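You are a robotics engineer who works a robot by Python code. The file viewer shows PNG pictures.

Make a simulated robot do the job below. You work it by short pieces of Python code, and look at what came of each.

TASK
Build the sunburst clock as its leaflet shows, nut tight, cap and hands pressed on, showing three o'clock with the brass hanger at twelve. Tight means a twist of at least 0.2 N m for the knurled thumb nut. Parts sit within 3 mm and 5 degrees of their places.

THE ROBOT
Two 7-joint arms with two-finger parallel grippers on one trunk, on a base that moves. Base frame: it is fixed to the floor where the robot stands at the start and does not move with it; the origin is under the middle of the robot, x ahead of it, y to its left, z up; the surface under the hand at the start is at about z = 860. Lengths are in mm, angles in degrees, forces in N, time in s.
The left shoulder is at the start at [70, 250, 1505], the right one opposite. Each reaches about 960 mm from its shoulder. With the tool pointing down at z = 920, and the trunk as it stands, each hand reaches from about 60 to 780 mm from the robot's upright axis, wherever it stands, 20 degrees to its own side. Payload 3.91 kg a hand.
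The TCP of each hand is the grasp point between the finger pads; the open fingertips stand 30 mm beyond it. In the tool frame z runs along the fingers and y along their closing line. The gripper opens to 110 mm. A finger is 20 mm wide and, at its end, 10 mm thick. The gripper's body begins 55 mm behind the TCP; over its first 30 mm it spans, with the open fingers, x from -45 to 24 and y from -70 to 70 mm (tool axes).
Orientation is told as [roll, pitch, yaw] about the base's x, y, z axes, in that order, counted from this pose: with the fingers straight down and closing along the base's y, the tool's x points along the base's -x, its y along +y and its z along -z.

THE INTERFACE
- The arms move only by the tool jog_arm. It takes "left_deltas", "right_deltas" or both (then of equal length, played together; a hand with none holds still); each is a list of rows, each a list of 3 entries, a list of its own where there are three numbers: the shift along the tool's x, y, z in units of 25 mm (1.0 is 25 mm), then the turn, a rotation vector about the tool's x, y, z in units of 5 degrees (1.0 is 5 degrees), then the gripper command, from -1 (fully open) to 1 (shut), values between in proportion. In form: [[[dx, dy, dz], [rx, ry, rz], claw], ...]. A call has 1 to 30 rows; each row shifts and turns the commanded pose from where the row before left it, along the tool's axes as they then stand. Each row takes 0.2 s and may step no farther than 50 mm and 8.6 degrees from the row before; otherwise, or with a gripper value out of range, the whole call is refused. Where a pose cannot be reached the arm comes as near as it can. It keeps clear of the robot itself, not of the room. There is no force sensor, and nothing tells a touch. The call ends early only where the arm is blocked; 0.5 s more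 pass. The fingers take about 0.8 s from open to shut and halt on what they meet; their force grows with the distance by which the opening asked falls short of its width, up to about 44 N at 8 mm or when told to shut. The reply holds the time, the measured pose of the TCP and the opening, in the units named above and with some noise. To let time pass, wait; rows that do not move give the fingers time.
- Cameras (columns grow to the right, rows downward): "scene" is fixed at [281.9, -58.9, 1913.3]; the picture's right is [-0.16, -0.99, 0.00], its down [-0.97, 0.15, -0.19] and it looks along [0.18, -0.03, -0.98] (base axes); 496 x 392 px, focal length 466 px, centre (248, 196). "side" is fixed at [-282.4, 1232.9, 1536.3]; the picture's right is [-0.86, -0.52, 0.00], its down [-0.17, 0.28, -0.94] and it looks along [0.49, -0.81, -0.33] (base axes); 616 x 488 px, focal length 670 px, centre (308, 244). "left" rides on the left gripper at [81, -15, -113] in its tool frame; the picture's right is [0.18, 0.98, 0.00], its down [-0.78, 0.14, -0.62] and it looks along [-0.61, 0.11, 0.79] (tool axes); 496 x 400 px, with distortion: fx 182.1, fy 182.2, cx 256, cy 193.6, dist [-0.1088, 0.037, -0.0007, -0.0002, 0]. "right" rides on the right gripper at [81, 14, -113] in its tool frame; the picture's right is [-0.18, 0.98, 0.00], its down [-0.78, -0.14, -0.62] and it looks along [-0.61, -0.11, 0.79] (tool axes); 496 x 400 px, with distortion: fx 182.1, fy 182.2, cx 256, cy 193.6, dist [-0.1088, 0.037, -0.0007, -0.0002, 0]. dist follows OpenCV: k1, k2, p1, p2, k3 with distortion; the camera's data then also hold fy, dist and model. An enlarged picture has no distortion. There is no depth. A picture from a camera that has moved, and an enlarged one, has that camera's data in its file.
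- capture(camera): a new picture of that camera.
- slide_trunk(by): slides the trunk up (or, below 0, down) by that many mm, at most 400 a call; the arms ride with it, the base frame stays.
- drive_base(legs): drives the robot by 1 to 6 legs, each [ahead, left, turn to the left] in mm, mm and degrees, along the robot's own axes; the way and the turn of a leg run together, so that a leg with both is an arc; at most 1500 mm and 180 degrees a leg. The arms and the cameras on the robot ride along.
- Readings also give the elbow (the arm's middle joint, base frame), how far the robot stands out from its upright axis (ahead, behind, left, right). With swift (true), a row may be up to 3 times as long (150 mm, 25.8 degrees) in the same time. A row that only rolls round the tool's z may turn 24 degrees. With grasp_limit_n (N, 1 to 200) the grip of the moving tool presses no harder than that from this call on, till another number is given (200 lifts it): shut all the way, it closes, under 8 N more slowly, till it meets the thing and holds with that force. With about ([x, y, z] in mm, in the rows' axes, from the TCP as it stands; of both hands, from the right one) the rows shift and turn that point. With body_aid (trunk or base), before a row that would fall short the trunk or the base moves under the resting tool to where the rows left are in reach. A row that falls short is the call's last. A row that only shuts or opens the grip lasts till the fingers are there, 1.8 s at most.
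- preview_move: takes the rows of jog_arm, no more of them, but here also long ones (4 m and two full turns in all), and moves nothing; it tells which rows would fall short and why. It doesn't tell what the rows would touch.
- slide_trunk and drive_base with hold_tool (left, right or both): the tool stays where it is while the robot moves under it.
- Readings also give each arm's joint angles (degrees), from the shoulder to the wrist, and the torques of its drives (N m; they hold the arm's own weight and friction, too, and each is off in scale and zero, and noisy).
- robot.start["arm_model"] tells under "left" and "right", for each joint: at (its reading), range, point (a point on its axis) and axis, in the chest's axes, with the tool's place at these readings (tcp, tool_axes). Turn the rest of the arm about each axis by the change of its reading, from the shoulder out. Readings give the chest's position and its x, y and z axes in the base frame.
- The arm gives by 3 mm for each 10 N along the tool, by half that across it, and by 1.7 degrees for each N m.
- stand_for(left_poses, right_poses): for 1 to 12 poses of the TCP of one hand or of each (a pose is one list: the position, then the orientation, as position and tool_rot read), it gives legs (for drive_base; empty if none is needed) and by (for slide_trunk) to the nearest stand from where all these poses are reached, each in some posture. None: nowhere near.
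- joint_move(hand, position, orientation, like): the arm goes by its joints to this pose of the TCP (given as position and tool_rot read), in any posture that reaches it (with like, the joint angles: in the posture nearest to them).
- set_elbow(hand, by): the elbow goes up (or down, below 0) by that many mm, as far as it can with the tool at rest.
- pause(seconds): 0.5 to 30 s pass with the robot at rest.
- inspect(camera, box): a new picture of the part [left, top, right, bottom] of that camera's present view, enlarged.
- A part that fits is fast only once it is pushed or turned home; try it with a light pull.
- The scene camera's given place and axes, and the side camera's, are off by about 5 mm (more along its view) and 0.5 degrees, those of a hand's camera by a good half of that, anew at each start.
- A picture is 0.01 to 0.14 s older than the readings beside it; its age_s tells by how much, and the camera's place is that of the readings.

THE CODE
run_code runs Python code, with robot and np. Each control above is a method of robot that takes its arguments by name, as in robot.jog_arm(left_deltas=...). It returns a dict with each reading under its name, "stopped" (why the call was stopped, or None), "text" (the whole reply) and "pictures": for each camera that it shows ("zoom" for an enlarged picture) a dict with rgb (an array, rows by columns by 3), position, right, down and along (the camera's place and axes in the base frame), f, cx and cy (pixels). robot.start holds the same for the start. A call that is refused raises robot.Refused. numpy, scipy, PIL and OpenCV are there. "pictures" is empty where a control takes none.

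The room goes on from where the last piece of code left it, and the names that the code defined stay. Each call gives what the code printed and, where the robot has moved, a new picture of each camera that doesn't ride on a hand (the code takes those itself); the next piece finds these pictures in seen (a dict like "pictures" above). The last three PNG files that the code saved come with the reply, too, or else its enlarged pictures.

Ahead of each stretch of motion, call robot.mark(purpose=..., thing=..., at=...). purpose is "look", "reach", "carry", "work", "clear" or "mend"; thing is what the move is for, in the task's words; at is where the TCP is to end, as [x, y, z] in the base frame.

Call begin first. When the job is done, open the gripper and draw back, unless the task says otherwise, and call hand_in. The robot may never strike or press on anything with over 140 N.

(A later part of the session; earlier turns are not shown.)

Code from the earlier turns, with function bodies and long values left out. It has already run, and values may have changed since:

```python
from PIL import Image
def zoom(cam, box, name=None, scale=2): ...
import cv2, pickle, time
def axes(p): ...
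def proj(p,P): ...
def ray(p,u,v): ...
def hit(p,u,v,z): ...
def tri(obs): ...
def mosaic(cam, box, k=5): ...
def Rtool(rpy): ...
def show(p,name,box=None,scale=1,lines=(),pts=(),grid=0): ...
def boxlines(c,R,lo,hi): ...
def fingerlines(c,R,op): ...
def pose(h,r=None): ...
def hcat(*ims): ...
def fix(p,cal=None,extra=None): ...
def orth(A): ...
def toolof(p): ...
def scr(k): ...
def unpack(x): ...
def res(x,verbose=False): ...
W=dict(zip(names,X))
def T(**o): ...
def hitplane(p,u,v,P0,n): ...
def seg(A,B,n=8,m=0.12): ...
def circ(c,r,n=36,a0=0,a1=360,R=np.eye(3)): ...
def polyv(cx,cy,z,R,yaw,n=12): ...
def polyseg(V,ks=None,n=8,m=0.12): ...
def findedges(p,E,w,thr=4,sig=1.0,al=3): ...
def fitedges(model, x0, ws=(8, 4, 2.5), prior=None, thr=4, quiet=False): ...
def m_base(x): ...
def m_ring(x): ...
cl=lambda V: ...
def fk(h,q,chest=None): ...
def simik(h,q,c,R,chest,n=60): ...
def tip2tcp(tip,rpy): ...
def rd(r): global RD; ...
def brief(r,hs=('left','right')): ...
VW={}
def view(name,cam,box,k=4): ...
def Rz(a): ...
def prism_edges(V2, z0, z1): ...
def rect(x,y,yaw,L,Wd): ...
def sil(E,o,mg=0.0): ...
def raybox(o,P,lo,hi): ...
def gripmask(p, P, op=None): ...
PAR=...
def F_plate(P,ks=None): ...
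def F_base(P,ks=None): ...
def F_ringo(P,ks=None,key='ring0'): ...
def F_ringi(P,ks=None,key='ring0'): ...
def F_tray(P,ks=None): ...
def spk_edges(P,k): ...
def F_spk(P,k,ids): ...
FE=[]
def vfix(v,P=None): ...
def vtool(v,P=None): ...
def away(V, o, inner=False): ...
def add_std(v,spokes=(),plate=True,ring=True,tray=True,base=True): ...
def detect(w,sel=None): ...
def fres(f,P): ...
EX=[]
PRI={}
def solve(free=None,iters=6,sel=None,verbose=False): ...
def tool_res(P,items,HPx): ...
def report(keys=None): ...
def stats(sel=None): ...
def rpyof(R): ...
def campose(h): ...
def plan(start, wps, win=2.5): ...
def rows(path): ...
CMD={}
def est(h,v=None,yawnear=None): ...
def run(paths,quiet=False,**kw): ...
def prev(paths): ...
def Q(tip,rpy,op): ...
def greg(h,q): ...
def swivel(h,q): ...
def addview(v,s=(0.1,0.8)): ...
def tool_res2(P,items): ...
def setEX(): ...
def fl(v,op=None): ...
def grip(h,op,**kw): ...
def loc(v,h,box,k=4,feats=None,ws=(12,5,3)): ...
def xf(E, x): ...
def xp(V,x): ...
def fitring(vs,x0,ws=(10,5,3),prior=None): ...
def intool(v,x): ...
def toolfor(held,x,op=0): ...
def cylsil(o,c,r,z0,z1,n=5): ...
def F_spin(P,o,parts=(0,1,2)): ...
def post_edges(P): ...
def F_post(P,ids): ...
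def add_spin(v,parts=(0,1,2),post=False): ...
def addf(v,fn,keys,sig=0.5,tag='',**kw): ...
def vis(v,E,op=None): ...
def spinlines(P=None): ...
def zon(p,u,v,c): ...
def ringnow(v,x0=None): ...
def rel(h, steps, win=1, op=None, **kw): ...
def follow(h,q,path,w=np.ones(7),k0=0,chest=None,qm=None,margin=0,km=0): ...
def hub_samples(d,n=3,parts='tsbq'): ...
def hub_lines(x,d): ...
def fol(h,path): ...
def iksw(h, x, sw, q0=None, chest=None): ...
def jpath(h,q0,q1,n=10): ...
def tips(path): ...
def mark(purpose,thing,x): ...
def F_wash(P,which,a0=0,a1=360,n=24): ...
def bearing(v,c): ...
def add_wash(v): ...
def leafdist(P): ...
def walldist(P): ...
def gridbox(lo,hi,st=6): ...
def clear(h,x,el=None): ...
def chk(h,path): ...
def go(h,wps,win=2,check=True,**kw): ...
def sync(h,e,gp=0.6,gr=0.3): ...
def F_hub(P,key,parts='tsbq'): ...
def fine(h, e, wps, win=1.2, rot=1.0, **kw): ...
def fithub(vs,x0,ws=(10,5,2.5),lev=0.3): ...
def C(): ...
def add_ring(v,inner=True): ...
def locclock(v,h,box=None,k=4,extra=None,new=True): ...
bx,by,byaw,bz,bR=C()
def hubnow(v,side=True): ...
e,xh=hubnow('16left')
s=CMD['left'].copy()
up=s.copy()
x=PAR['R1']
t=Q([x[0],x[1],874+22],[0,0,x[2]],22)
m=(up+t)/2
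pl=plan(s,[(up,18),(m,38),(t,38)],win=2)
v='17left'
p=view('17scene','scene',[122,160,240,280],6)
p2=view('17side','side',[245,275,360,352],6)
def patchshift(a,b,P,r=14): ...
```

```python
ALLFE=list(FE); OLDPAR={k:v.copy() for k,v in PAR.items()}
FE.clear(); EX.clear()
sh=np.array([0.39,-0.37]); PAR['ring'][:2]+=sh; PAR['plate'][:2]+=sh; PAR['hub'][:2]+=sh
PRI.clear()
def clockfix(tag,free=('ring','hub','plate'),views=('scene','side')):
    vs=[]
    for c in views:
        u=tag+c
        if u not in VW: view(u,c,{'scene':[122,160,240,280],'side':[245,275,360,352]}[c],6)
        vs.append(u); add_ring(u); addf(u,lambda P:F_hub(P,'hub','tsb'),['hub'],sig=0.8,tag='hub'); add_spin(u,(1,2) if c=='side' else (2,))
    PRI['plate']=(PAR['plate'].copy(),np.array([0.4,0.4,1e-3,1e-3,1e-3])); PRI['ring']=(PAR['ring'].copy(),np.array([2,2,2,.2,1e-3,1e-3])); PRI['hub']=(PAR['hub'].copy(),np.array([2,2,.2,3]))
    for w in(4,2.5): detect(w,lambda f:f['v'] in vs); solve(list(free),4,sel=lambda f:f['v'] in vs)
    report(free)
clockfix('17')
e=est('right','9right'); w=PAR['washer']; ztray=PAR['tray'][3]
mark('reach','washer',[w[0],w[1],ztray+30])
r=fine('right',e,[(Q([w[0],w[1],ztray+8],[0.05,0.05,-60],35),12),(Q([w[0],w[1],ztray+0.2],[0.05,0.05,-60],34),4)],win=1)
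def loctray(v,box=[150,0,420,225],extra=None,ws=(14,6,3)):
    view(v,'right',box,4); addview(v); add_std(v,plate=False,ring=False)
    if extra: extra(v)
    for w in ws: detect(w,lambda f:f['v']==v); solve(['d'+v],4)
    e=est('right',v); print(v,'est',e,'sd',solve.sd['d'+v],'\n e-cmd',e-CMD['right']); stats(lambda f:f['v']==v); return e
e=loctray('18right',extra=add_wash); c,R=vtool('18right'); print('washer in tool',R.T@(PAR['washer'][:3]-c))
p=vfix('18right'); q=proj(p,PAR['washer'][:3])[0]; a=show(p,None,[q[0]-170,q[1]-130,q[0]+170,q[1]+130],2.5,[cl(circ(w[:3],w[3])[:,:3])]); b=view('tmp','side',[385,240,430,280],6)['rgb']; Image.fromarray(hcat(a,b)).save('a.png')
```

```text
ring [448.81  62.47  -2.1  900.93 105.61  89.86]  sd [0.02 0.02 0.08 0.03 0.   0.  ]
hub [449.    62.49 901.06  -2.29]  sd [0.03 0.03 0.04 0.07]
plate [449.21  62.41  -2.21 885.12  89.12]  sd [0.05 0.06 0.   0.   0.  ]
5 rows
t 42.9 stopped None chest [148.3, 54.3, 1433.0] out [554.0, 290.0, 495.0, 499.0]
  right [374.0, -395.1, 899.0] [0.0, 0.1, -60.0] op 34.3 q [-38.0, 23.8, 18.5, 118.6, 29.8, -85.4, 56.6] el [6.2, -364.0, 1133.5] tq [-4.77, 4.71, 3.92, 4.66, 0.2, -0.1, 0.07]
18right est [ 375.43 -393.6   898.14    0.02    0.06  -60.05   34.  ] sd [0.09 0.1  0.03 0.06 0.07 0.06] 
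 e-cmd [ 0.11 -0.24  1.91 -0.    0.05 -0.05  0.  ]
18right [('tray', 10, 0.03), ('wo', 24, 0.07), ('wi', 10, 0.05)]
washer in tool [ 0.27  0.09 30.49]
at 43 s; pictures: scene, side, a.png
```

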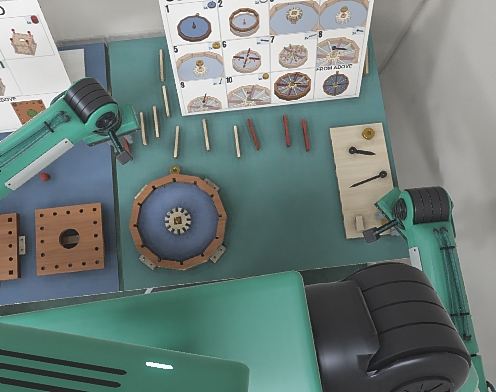

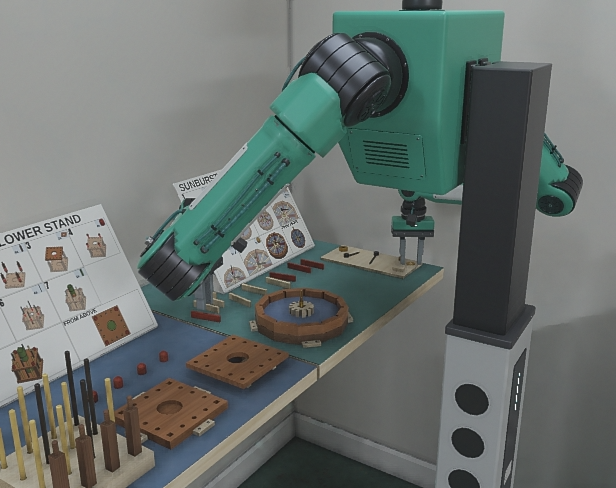

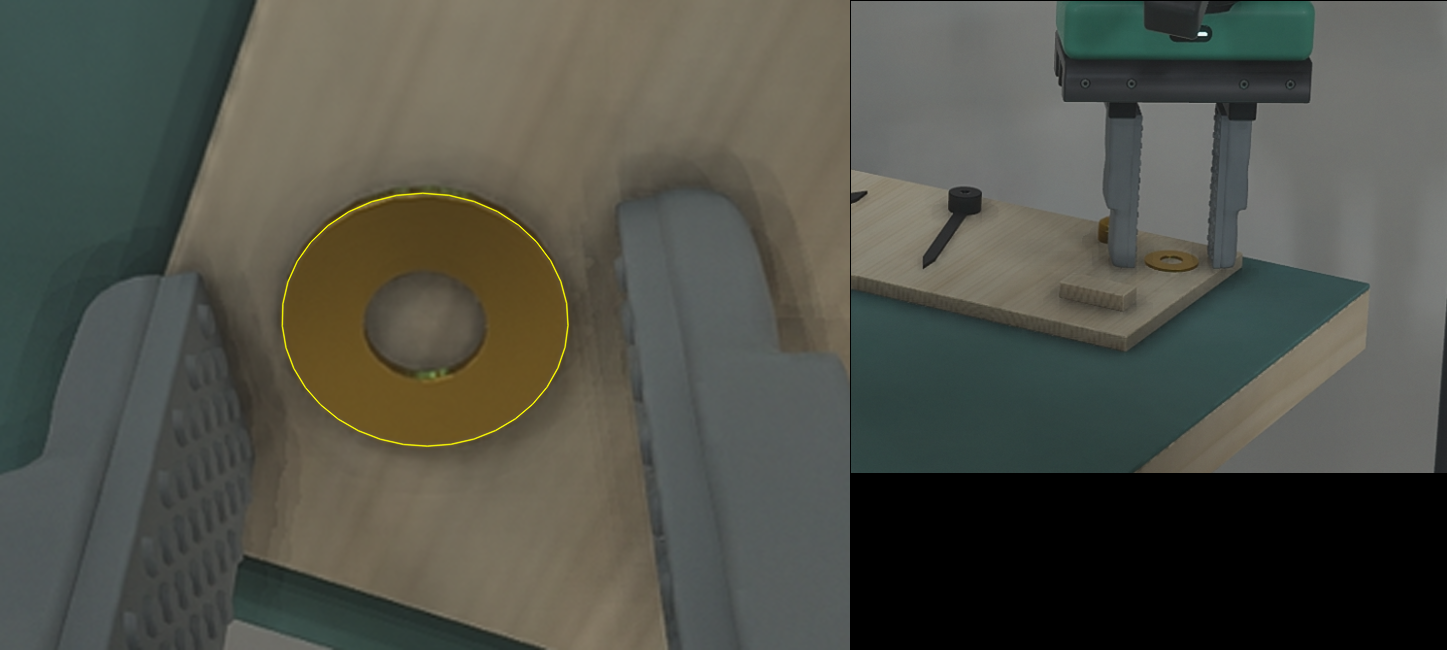

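```python
r=rel('right',[([-0.05,0.15,-2.4],2)],win=0.5)
e=loctray('19right',extra=add_wash); c,R=vtool('19right'); print('washer in tool',R.T@(PAR['washer'][:3]-c))
p=vfix('19right'); q=proj(p,PAR['washer'][:3])[0]; a=show(p,None,[q[0]-170,q[1]-130,q[0]+170,q[1]+130],2.5); b=view('tmp','side',[385,240,430,280],6); b=show(b,None,[220,190,420,320],4); Image.fromarray(hcat(a,b)).save('a.png')
```

```text
2 rows
t 43.5 stopped None chest [147.5, 54.0, 1433.7] out [554.0, 290.0, 495.0, 499.0]
  right [374.1, -395.0, 899.0] [0.0, 0.1, -60.0] op 33.9 q [-37.8, 23.8, 18.4, 118.5, 29.8, -85.4, 56.6] el [6.3, -360.5, 1132.2] tq [-3.48, 5.05, 2.63, 3.01, 0.3, 0.61, 0.05]
19right est [ 375.49 -393.56  898.14    0.01    0.06  -60.05   34.  ] sd [0.09 0.1  0.03 0.06 0.07 0.06] 
 e-cmd [ 0.22 -0.36  4.31 -0.01  0.05 -0.05  0.  ]
19right [('tray', 10, 0.03), ('wo', 24, 0.08), ('wi', 10, 0.05)]
washer in tool [ 0.27  0.03 30.48]
at 44 s; pictures: scene, side, a.png
```

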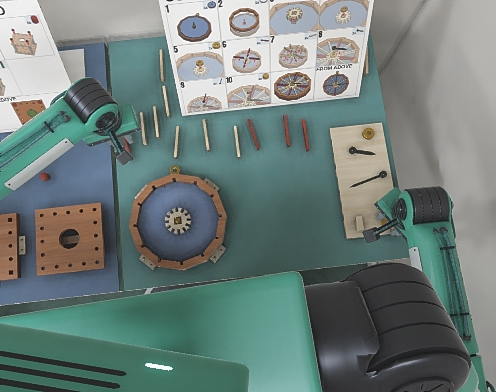

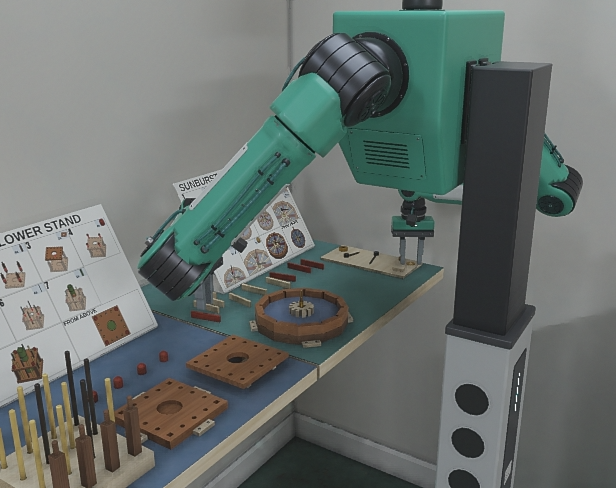

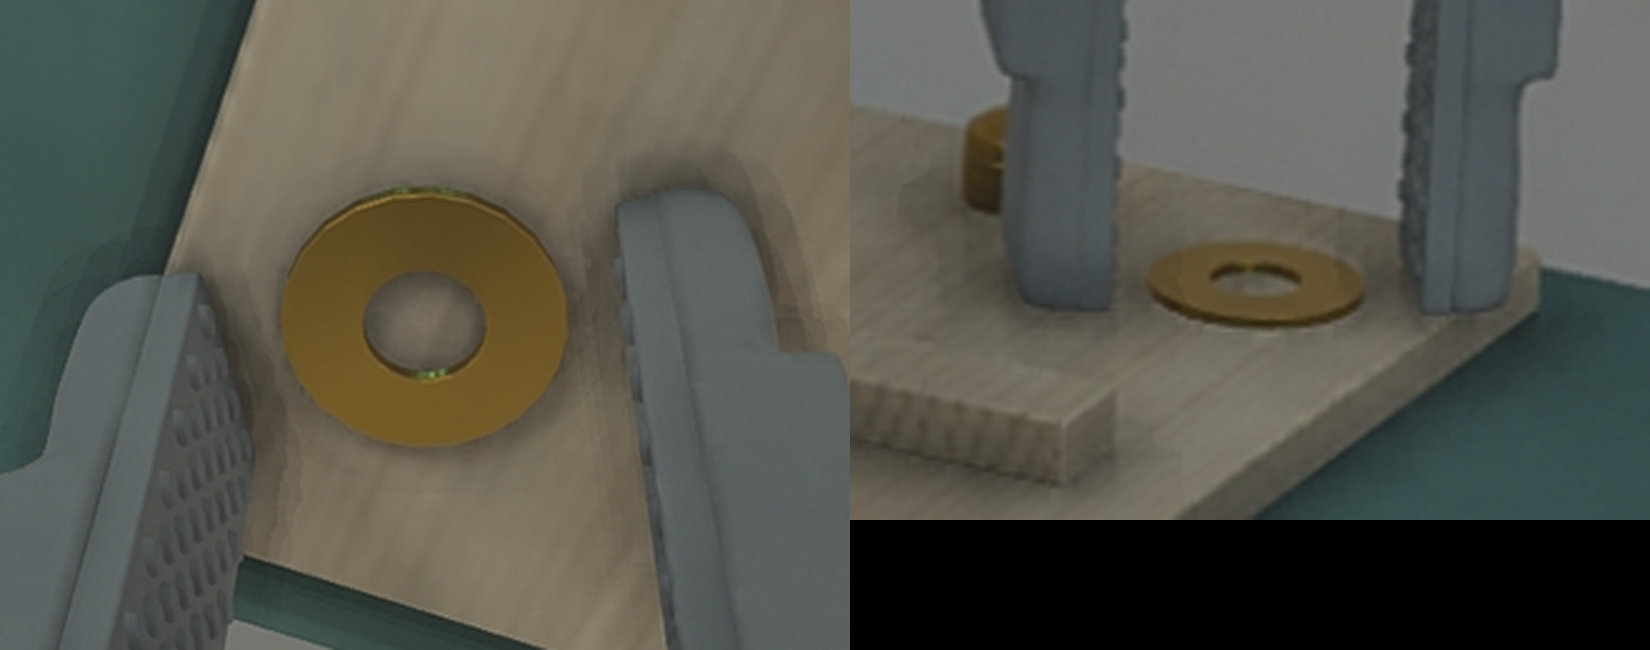

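```python
TIP=32.0
def tip2tcp(tip,rpy):
    R=Rtool(rpy); return np.array(tip,float)-TIP*R[:,2],R
def tips(path): return np.array([p[:3]+TIP*Rtool(p[3:6])[:,2] for p in path])
r=rel('right',[([0.1,-0.2,3.2],4)],win=0.2,quiet=True)
r=grip('right',0,grasp_limit_n=18); brief(r,['right'])
e=loctray('20right'); c,R=vtool('20right')
p=vfix('20right'); q=proj(p,PAR['washer'][:3])[0]; a=show(p,None,[q[0]-170,q[1]-130,q[0]+170,q[1]+130],2.5); b=view('tmp','side',[385,240,430,280],6); b=show(b,None,[220,190,420,320],4); Image.fromarray(hcat(a,b)).save('a.png')
```

```text
t 46.3 stopped None chest [147.1, 53.7, 1432.7] out [554.0, 290.0, 495.0, 499.0]
  right [373.7, -395.0, 899.1] [0.0, 0.2, -60.0] op 0.0 q [-38.0, 23.8, 18.6, 118.8, 30.0, -85.6, 56.6] el [6.3, -361.8, 1134.1] tq [-4.57, 5.92, 5.27, 4.11, -0.01, 0.11, 0.01]
20right est [ 374.23 -393.11  899.69    0.03    0.12  -60.      0.  ] sd [0.1  0.1  0.03 0.8  0.1  0.21] 
 e-cmd [-1.14  0.29  2.67  0.01  0.1   0.    0.  ]
20right [('tray', 9, 0.03)]
at 46 s; pictures: scene, side, a.png
```

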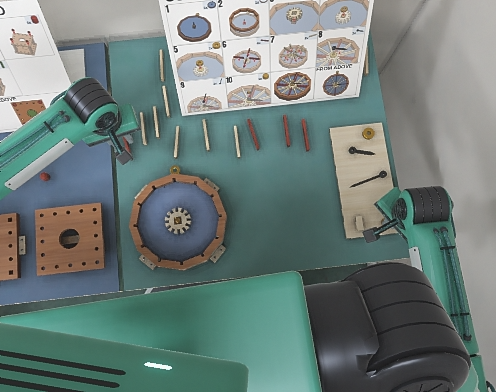

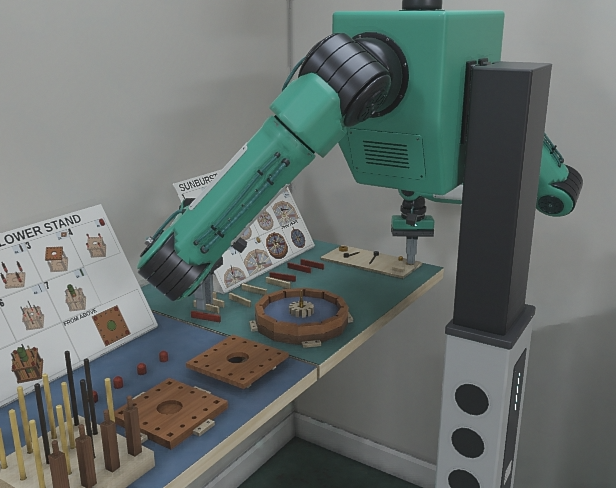

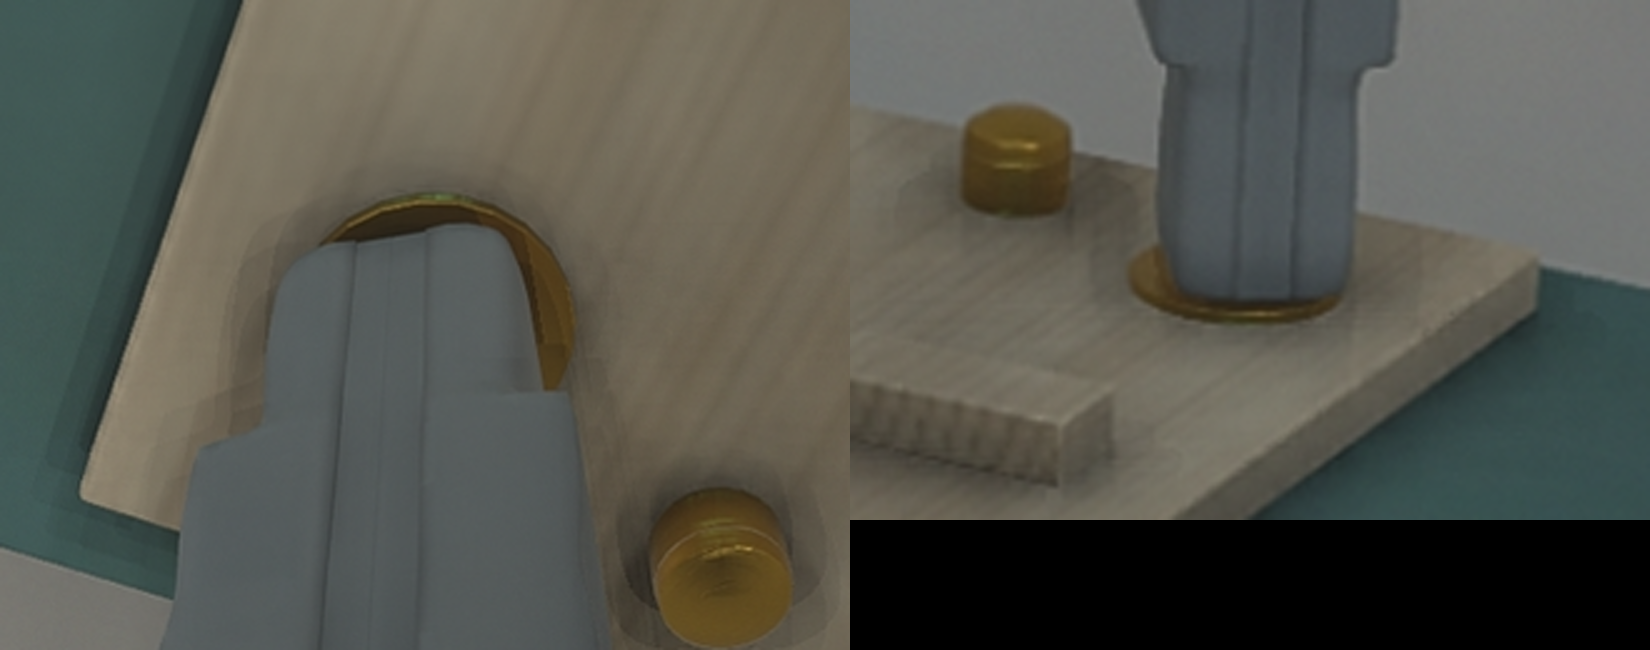

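```python
mark('mend','washer',CMD['right'])
r=rel('right',[([0,0,4.5,0,0,0,0],4.5),([0,0,4.5,0,0,0,33],4,None,1)],win=0,grasp_limit_n=200)
r=grip('right',33)
v='21right'; view(v,'right',[150,0,420,225],4); addview(v)
# fix the hand by the tray's edges and the cap, then find the washer again
Image.fromarray(VW[v]['rgb']).save('a.png'); b=view('tmp','side',[385,240,430,280],6); show(b,'b.png',[220,190,420,320],4); brief(r,['right'])
```

```text
2 rows
t 47.1 stopped None chest [147.2, 53.3, 1432.7] out [554.0, 290.0, 495.0, 500.0]
  right [375.5, -394.1, 903.3] [0.1, 0.3, -60.1] op 33.1 q [-37.9, 24.0, 18.8, 119.2, 30.2, -86.2, 56.7] el [7.7, -363.7, 1131.9] tq [-3.74, 5.64, 5.2, 5.0, -0.01, -0.01, 0.09]
t 47.4 stopped None chest [147.2, 53.2, 1432.7] out [554.0, 290.0, 495.0, 500.0]
  right [375.7, -394.1, 903.3] [0.1, 0.3, -60.1] op 33.1 q [-37.9, 24.0, 18.8, 119.2, 30.2, -86.2, 56.7] el [7.7, -363.7, 1131.9] tq [-3.57, 5.42, 5.35, 5.0, 0.08, 0.07, 0.01]
at 47 s; pictures: scene, side, a.png, b.png
```

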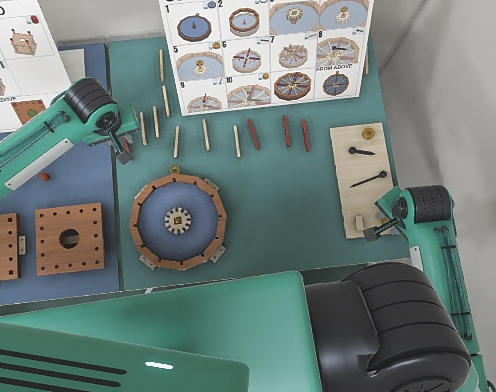

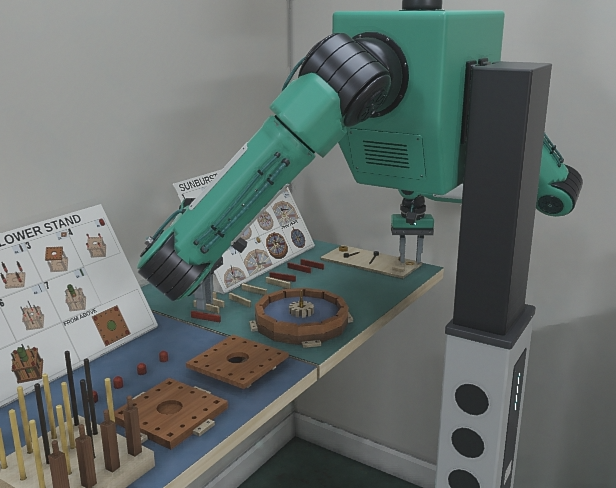

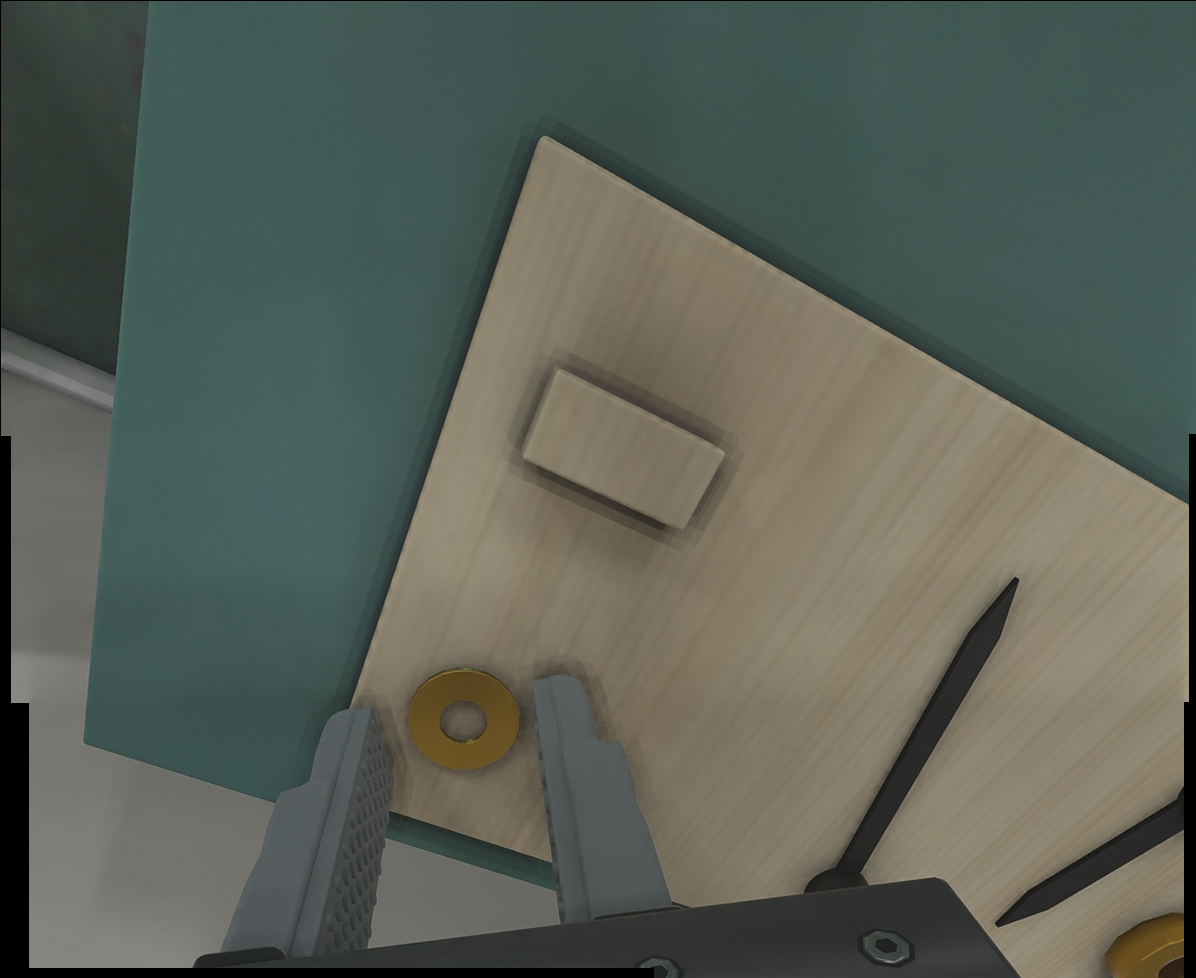

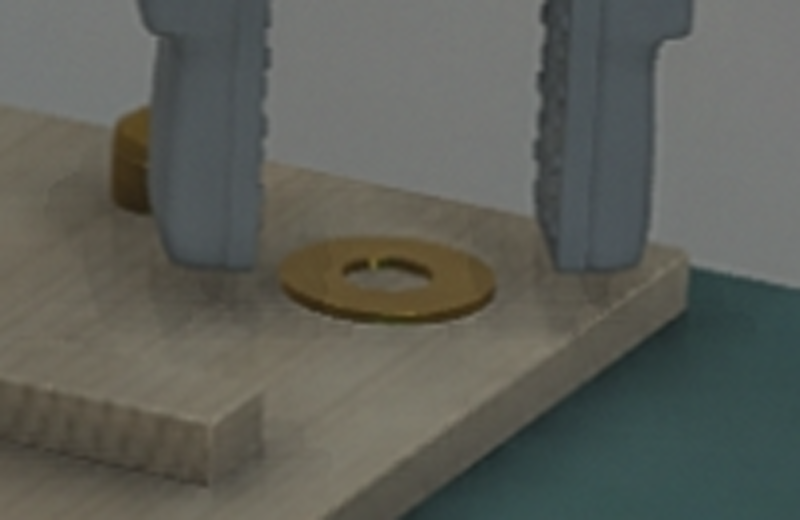

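```python
def tray_edges(P): x,y,yaw,z,L,Wd=P['tray']; return prism_edges(rect(x,y,yaw,L,Wd),z-7.7,z)
def add_tray(v):
    ids=[i for i in sil(tray_edges(PAR),vfix(v)['position']) if i%3==0]
    addf(v,lambda P:np.vstack([seg(*tray_edges(P)[i][:2],40,0.02) for i in ids]),['tray'],tag='tray')
def fitcirc(vs,x0,r_o,r_i,ws=(12,5,2.5),zs=0.15,tilt=False):
    sets=[]
    for u in vs:
        b=bearing(u,x0); E=circ(np.zeros(3),r_o,30,b+75,b+285)
        if r_i: E=np.vstack([E,circ(np.zeros(3),r_i,12,b-80,b+80)])
        E=E[vis(u,xf(E,np.r_[x0[:3],0,0,0]))]; sets.append((vfix(u),E))
    x0=np.r_[x0[:3],0,0]
    return fitedges(lambda x:[(p,xf(E,np.r_[x,0])) for p,E in sets],x0,ws,prior=lambda x:np.r_[(x[2]-x0[2])/zs*0.3,x[3:5]*(0.02 if tilt else 30)])
add_tray(v)
for w_ in(14,6,3): detect(w_,lambda f:f['v']==v); solve(['d'+v],4)
e=est('right',v); print(e,e-CMD['right'],solve.sd['d'+v])
w=PAR['washer']; xw=fitcirc([v],w[:3]+[1.5,1,0],w[3],w[4]); c,R=vtool(v); tw=R.T@(xw[:3]-c); print(xw,tw)
d=R@np.array([tw[0],tw[1],0]); print(d)
r=rel('right',[([d[0],d[1],-3],3),([d[0],d[1],-6.3],2.5)],win=0.6,quiet=True)
r=grip('right',0,grasp_limit_n=6); brief(r,['right'])
v='22right'; view(v,'right',[190,120,300,215],5); a=VW[v]['rgb']; b=view('tmp','side',[385,240,430,280],6); b=show(b,None,[220,190,420,320],4); Image.fromarray(hcat(a,b)).save('a.png')
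```

```text
[ 376.26 -393.4   902.96    0.07    0.24  -60.     33.  ] [0.89 0.   1.43 0.05 0.22 0.   0.  ] [0.1  0.1  0.02 0.8  0.09 0.08]
n [42] of [42] mad px 0.06
[ 377.29 -393.48  867.68    0.     -0.  ] [-0.73  0.81 35.28]
[ 1.06 -0.23 -0.  ]
t 49.4 stopped None chest [146.8, 53.5, 1432.8] out [554.0, 290.0, 495.0, 500.0]
  right [375.7, -397.5, 897.6] [0.0, 0.0, -60.1] op 22.5 q [-37.6, 23.9, 18.4, 118.4, 29.8, -85.6, 56.5] el [9.0, -362.8, 1134.0] tq [-4.06, 4.43, 3.64, 3.96, 0.29, 0.19, 0.06]
at 49 s; pictures: scene, side, a.png
```

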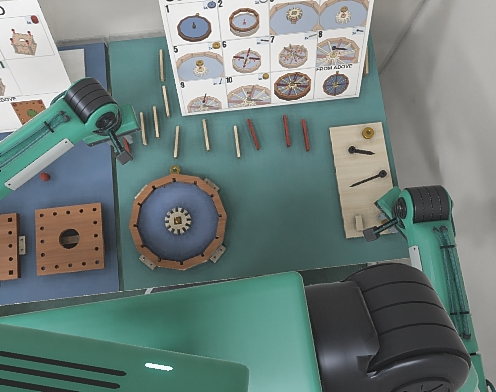

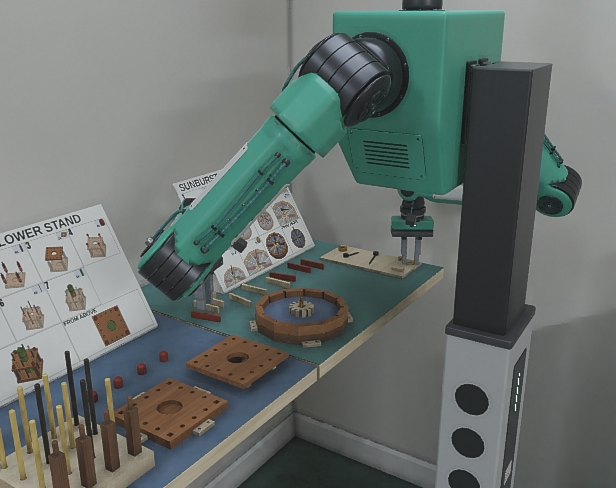

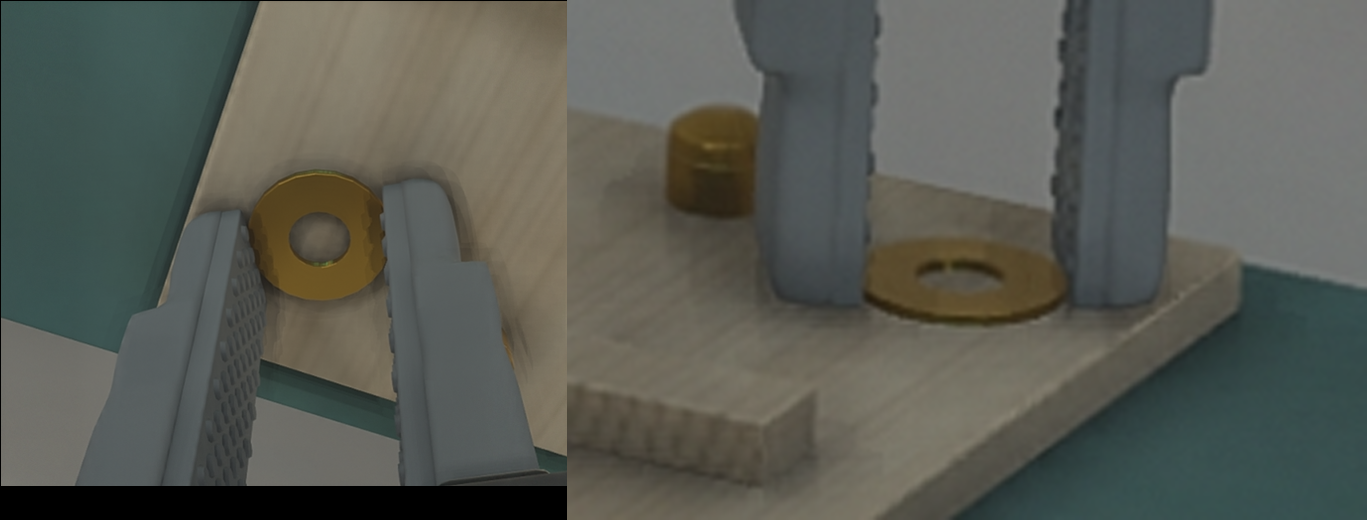

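```python
mark('carry','washer',[bx,by,935])
r=rel('right',[([0,0,4],2.5),([0,0,14],6)],win=0.8)
v='23right'; view(v,'right',[190,120,300,215],5); a=VW[v]['rgb']; b=view('tmp','side',[385,240,430,280],6); b=show(b,None,[220,170,420,320],4); Image.fromarray(hcat(a,b)).save('a.png')
```

```text
4 rows
t 50.5 stopped None chest [147.2, 53.4, 1432.7] out [554.0, 290.0, 495.0, 501.0]
  right [375.8, -396.3, 910.9] [-0.1, 0.0, -60.1] op 22.5 q [-38.2, 24.2, 19.4, 120.4, 30.6, -87.2, 57.0] el [4.1, -365.6, 1138.4] tq [-3.92, 6.17, 5.08, 4.59, 0.08, 0.02, -0.02]
at 51 s; pictures: scene, side, a.png
```

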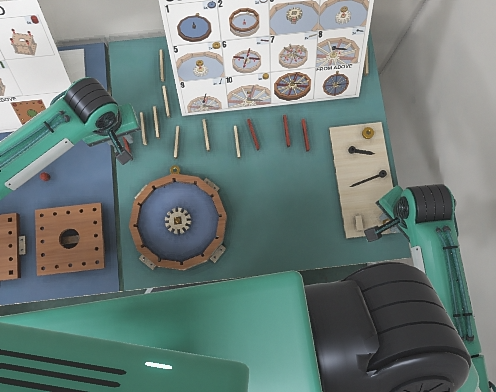

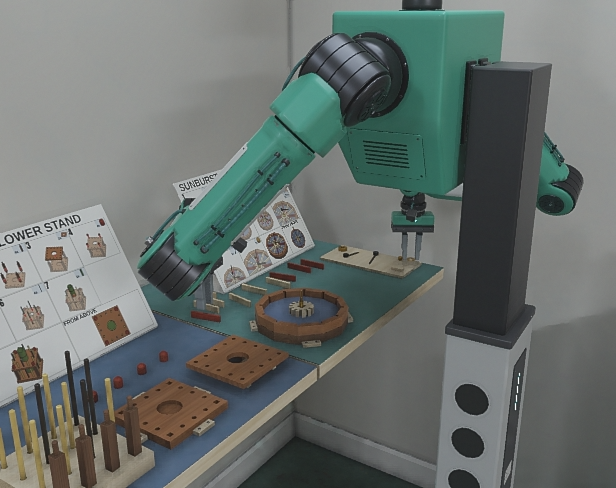

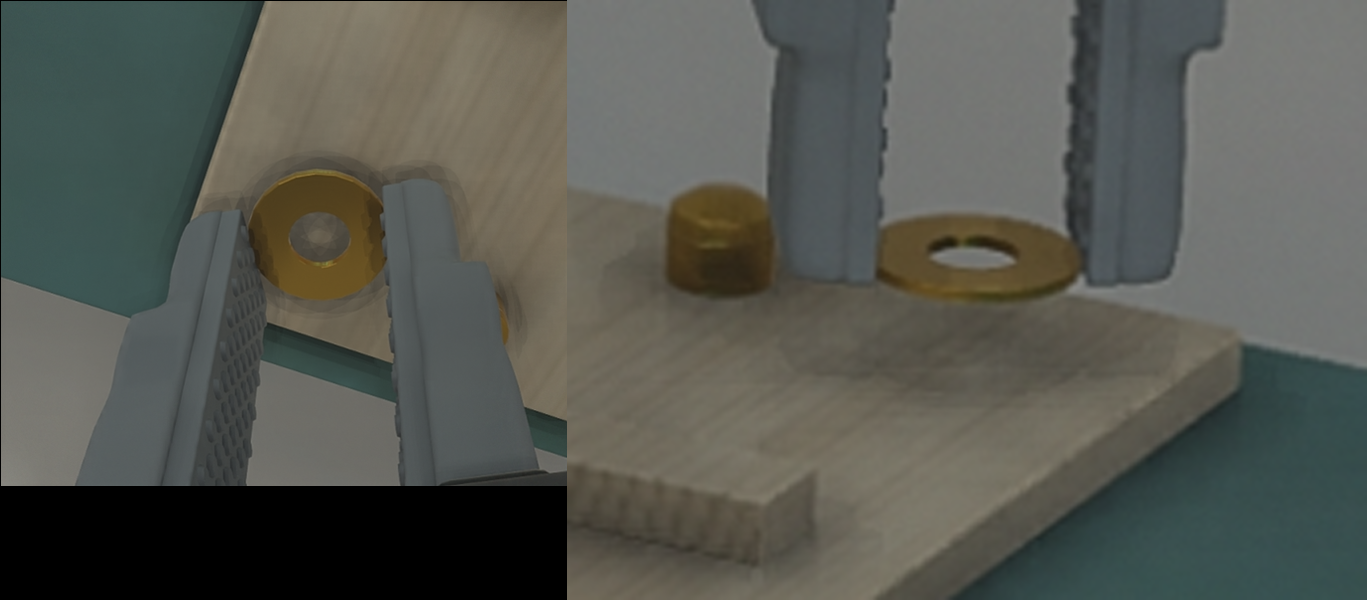

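```python
addview(v); c,R=vtool(v); w=PAR['washer']
xw=fitcirc([v],c+R@[0,0,31],w[3],w[4],zs=3,tilt=True); tw=R.T@(xw[:3]-c); print(xw,tw)
bx,by,byaw,bz,bR=C(); ZTIP=bz+53.4
def over(tw,P,rpy,op=0): return np.r_[np.array(P)-Rtool(rpy)@tw,rpy,op]
s=CMD['right'].copy()
for yw in(-30,0):
    tgt=over(tw,[bx,by,ZTIP+7],[0,0,yw]); tgt[2]-=1.4; up=s.copy(); up[2]+=25; ov=tgt.copy(); ov[2]+=7
    pw=plan(s,[(up,14),(ov,32),(tgt,6)],win=3); print(yw); o=chk('right',pw)
print((tips(pw)-[bx,by,0]).round(0))
```

```text
n [26] of [26] mad px 0.06
[ 375.44 -394.83  881.53    0.64    0.32] [ 1.26  0.05 29.49]
-30
right elbow y [-367. -368. -369. -367. -361. -354. -346. -338. -329. -319. -307. -292. -276. -258. -238. -216. -194. -177. -166. -162. -159.] 
  end q [  -7.   -3.  -42.  117.   -8. -114.   69.] swivel 9.0 q min [ -38.   -3.  -43.  117.   -8. -115.   57.] max [ -7.  25.  20. 133.  31. -88.  71.]
  clear {'fing': 166, 'body': 113, 'flange': 142, 'cam': 200, 'wrist': 112, 'arm': 124} lowest tip 877.2
0
right elbow y [-367. -368. -369. -370. -368. -366. -362. -358. -352. -345. -336. -325. -311. -295. -278. -259. -239. -224. -216. -216. -218.] 
  end q [   2.    5.  -51.  117.    5. -114.   54.] swivel -6.0 q min [ -38.    5.  -51.  117.    5. -115.   53.] max [  2.  25.  20. 133.  31. -88.  59.]
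  clear {'fing': 166, 'body': 113, 'flange': 142, 'cam': 200, 'wrist': 112, 'arm': 124} lowest tip 877.2
[[ -73. -456.  877.]
 [ -73. -456.  879.]
 [ -73. -456.  886.]
 [ -72. -449.  895.]
 [ -69. -433.  903.]
 [ -65. -407.  907.]
 [ -60. -376.  910.]
 [ -55. -345.  913.]
 [ -50. -315.  917.]
 [ -45. -284.  920.]
 [ -40. -253.  923.]
 [ -35. -223.  926.]
 [ -30. -192.  929.]
 [ -25. -162.  932.]
 [ -20. -131.  935.]
 [ -15. -100.  938.]
 [ -10.  -70.  942.]
 [  -5.  -39.  945.]
 [  -1.  -16.  945.]
 [   1.   -3.  944.]
 [   1.   -0.  943.]
 [   1.   -0.  942.]]
at 51 s; pictures: none, as the robot has not moved
```

```python
tw=np.array([0.7,0.05,30.4])
tgt=over(tw,[bx,by,ZTIP+9],[0,0,15]); tgt[2]-=1.4; up=s.copy(); up[2]+=25; ov=tgt.copy(); ov[2]+=7
r=go('right',[(up,14),(ov,32),(tgt,6)],win=3)
def add_hub(v,parts='tsb'): addf(v,lambda P:F_hub(P,'hub',parts),['hub'],sig=0.8,tag='hub')
v='24right'; e=locclock(v,'right',extra=None); print(e-CMD['right'])
Image.fromarray(VW[v]['rgb']).save('a.png'); b=view(v+'s','side',[275,270,335,325],6); show(b,'b.png',None,2);
```

```text
right elbow y [-367. -368. -370. -371. -372. -372. -370. -368. -364. -358. -350. -340. -327. -312. -295. -277. -257. -243. -237. -237. -240.] 
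  end q [   7.    9.  -56.  117.   12. -114.   46.] swivel -13.0 q min [ -38.    8.  -56.  117.    9. -115.   44.] max [  7.  26.  20. 133.  31. -88.  58.]
  clear {'fing': 166, 'body': 113, 'flange': 142, 'cam': 200, 'wrist': 112, 'arm': 124} lowest tip 877.2
21 rows
t 55.7 stopped None chest [147.9, 55.8, 1431.7] out [554.0, 290.0, 497.0, 351.0]
  right [451.5, 62.4, 977.1] [-0.3, -0.1, 14.8] op 22.5 q [1.8, 5.0, -51.1, 117.2, 4.6, -114.3, 38.2] el [239.3, -215.1, 1032.9] tq [3.3, -7.6, 1.18, 5.61, 0.09, 0.05, 0.0]
24right est [451.87  61.2  977.28  -0.19  -0.07  14.84   0.  ] sd [0.05 0.06 0.05 0.1  0.11 0.04]
24right [('ringo', 75, 0.16)]
[ 1.97 -1.34  0.77 -0.19 -0.07 -0.16  0.  ]
at 56 s; pictures: scene, side, a.png, b.png
```

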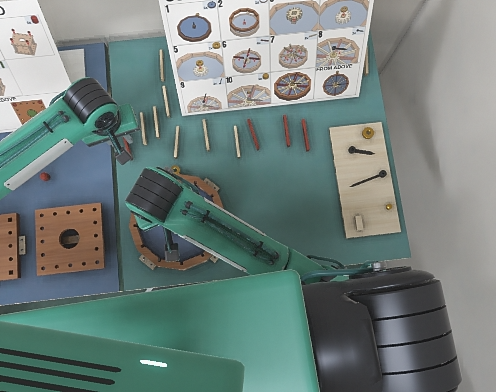

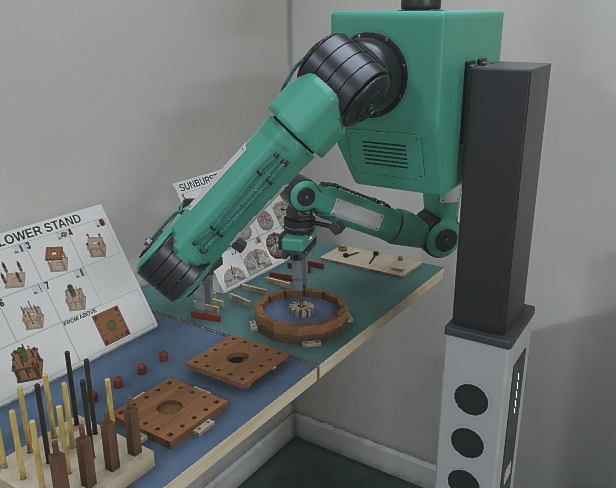

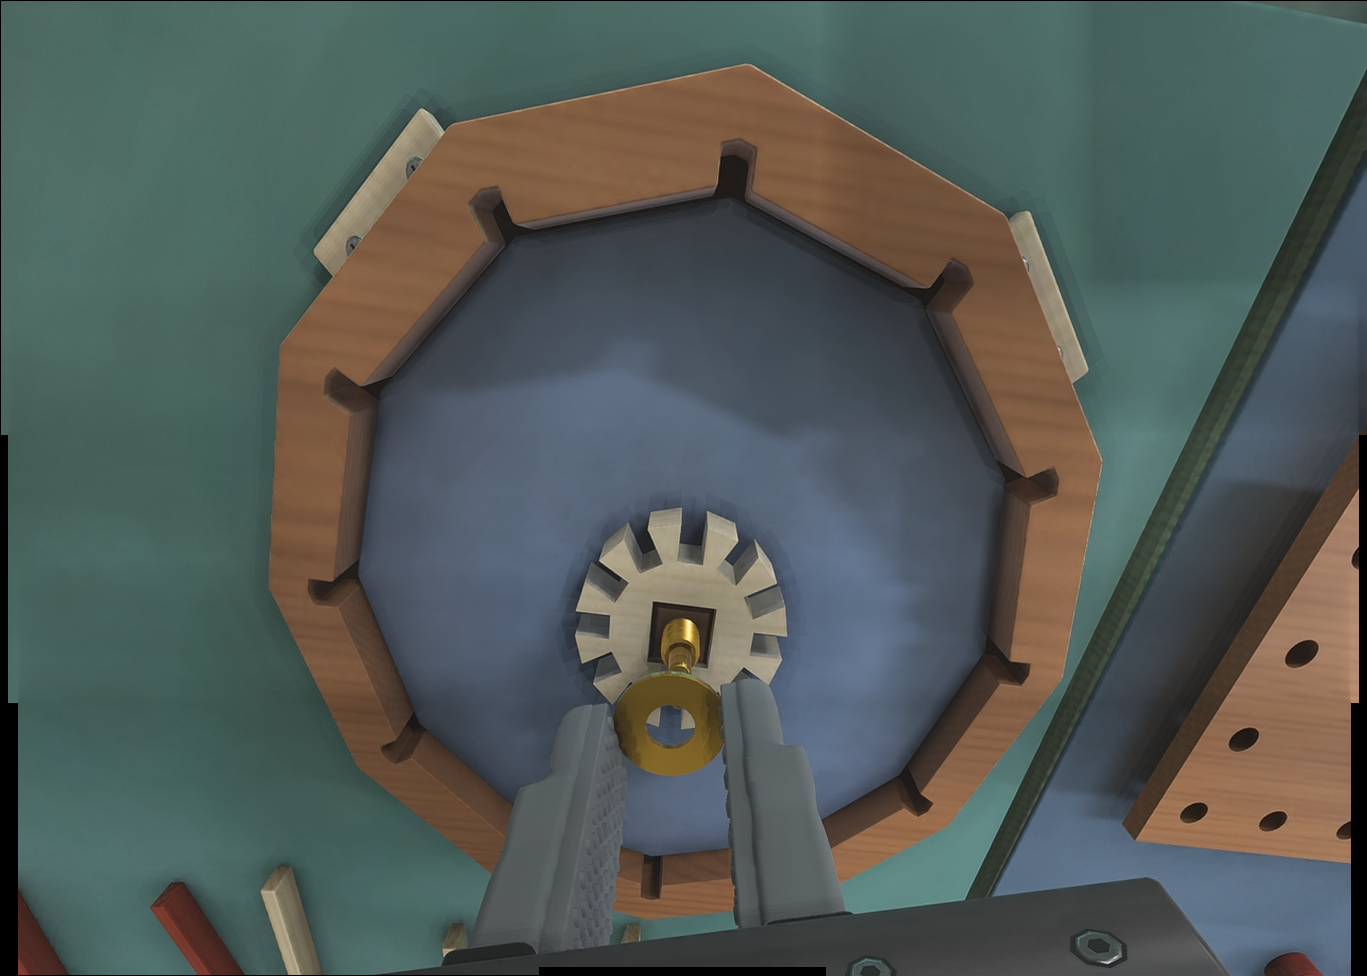

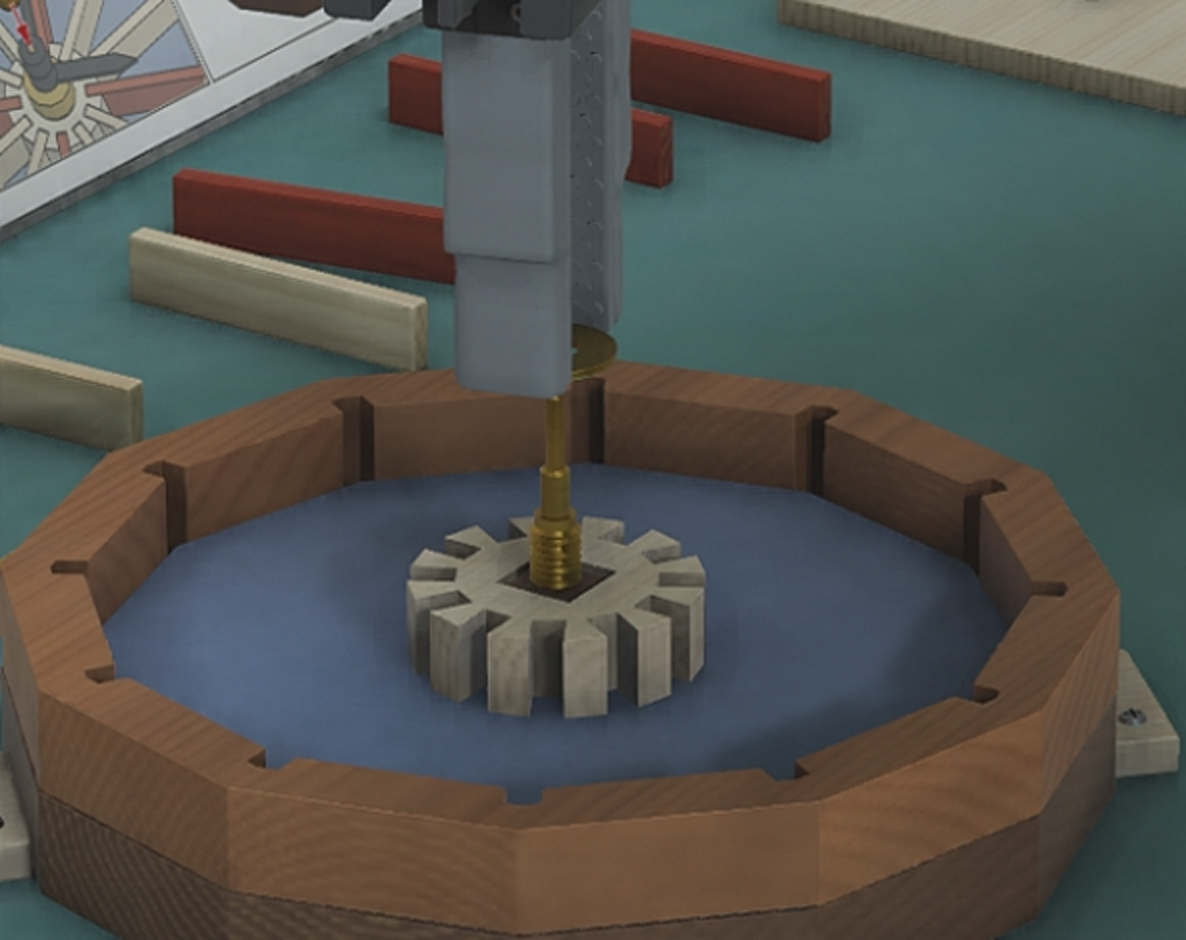

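```python
def washnow(v,new=True):
    e=locclock(v,'right',new=new,extra=lambda v:add_hub(v))
    c,R=vtool(v); w=PAR['washer']
    xw=fitcirc([v],c+R@tw,w[3],w[4],ws=(5,2.5),zs=0.3,tilt=True); print('washer',xw,'in tool',R.T@(xw[:3]-c),'off axis',xw[:2]-C()[:2],'e-cmd',e-CMD['right'])
    p=vfix(v); q=proj(p,xw[:3])[0]; a=show(p,None,[q[0]-120,q[1]-110,q[0]+120,q[1]+110],3.5,[cl(circ(np.r_[C()[:2],ZTIP],1.65,20)[:,:3]),cl(circ(np.r_[C()[:2],C()[3]+38],2.65,20)[:,:3])])
    b=view(v+'s','side',[275,270,335,325],6); p=vfix(v+'s'); q=proj(p,xw[:3])[0]; b=show(p,None,[q[0]-75,q[1]-85,q[0]+75,q[1]+85],4.5,[circ(xw[:3],w[3],36,130,260)[:,:3]]); Image.fromarray(hcat(a,b)).save('a.png')
    return e,xw,R.T@(xw[:3]-c)
e,xw,tw=washnow('24right',False)
sync('right',e,0.5,0.3)
t=over(tw,[bx,by,ZTIP+3],e[3:6]); t2=over(tw,[bx,by,bz+32],e[3:6])
r=fine('right',e,[(t,4),(t2,7)],win=1)
e,xw,tw=washnow('25right')
```

```text
24right est [451.72  61.13 977.24  -0.18  -0.15  14.84   0.  ] sd [0.03 0.04 0.03 0.06 0.06 0.02]
24right [('ringo', 75, 0.15), ('ringo', 75, 0.15), ('hub', 97, 0.23)]
n [26] of [26] mad px 0.08
washer [451.01  60.79 946.92  -0.29  -0.02] in tool [ 0.86 -0.05 30.32] off axis [ 1.8  -1.62] e-cmd [ 1.82 -1.41  0.72 -0.18 -0.15 -0.16  0.  ]
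  tracking error [ 1.82 -1.41  0.72 -0.18 -0.15 -0.16]
6 rows
t 57.2 stopped None chest [147.9, 55.7, 1431.7] out [554.0, 290.0, 497.0, 357.0]
  right [448.1, 61.3, 948.2] [-0.3, -0.1, 14.8] op 22.5 q [0.4, 6.1, -51.5, 114.0, 4.1, -109.3, 38.1] el [231.1, -221.5, 1034.8] tq [3.07, -7.07, 0.64, 6.04, -0.03, 0.07, 0.08]
25right est [448.59  60.87 947.02  -0.16  -0.16  14.85   0.  ] sd [0.03 0.05 0.04 0.05 0.05 0.03]
25right [('ringo', 68, 0.12), ('hub', 74, 0.27)]
n [24] of [26] mad px 0.08
washer [447.93  60.54 916.64  -0.    -0.22] in tool [ 0.81 -0.07 30.38] off axis [-1.27 -1.87] e-cmd [-0.42 -2.58 -0.05 -0.11 -0.12 -0.11  0.  ]
at 57 s; pictures: scene, side, a.png
```

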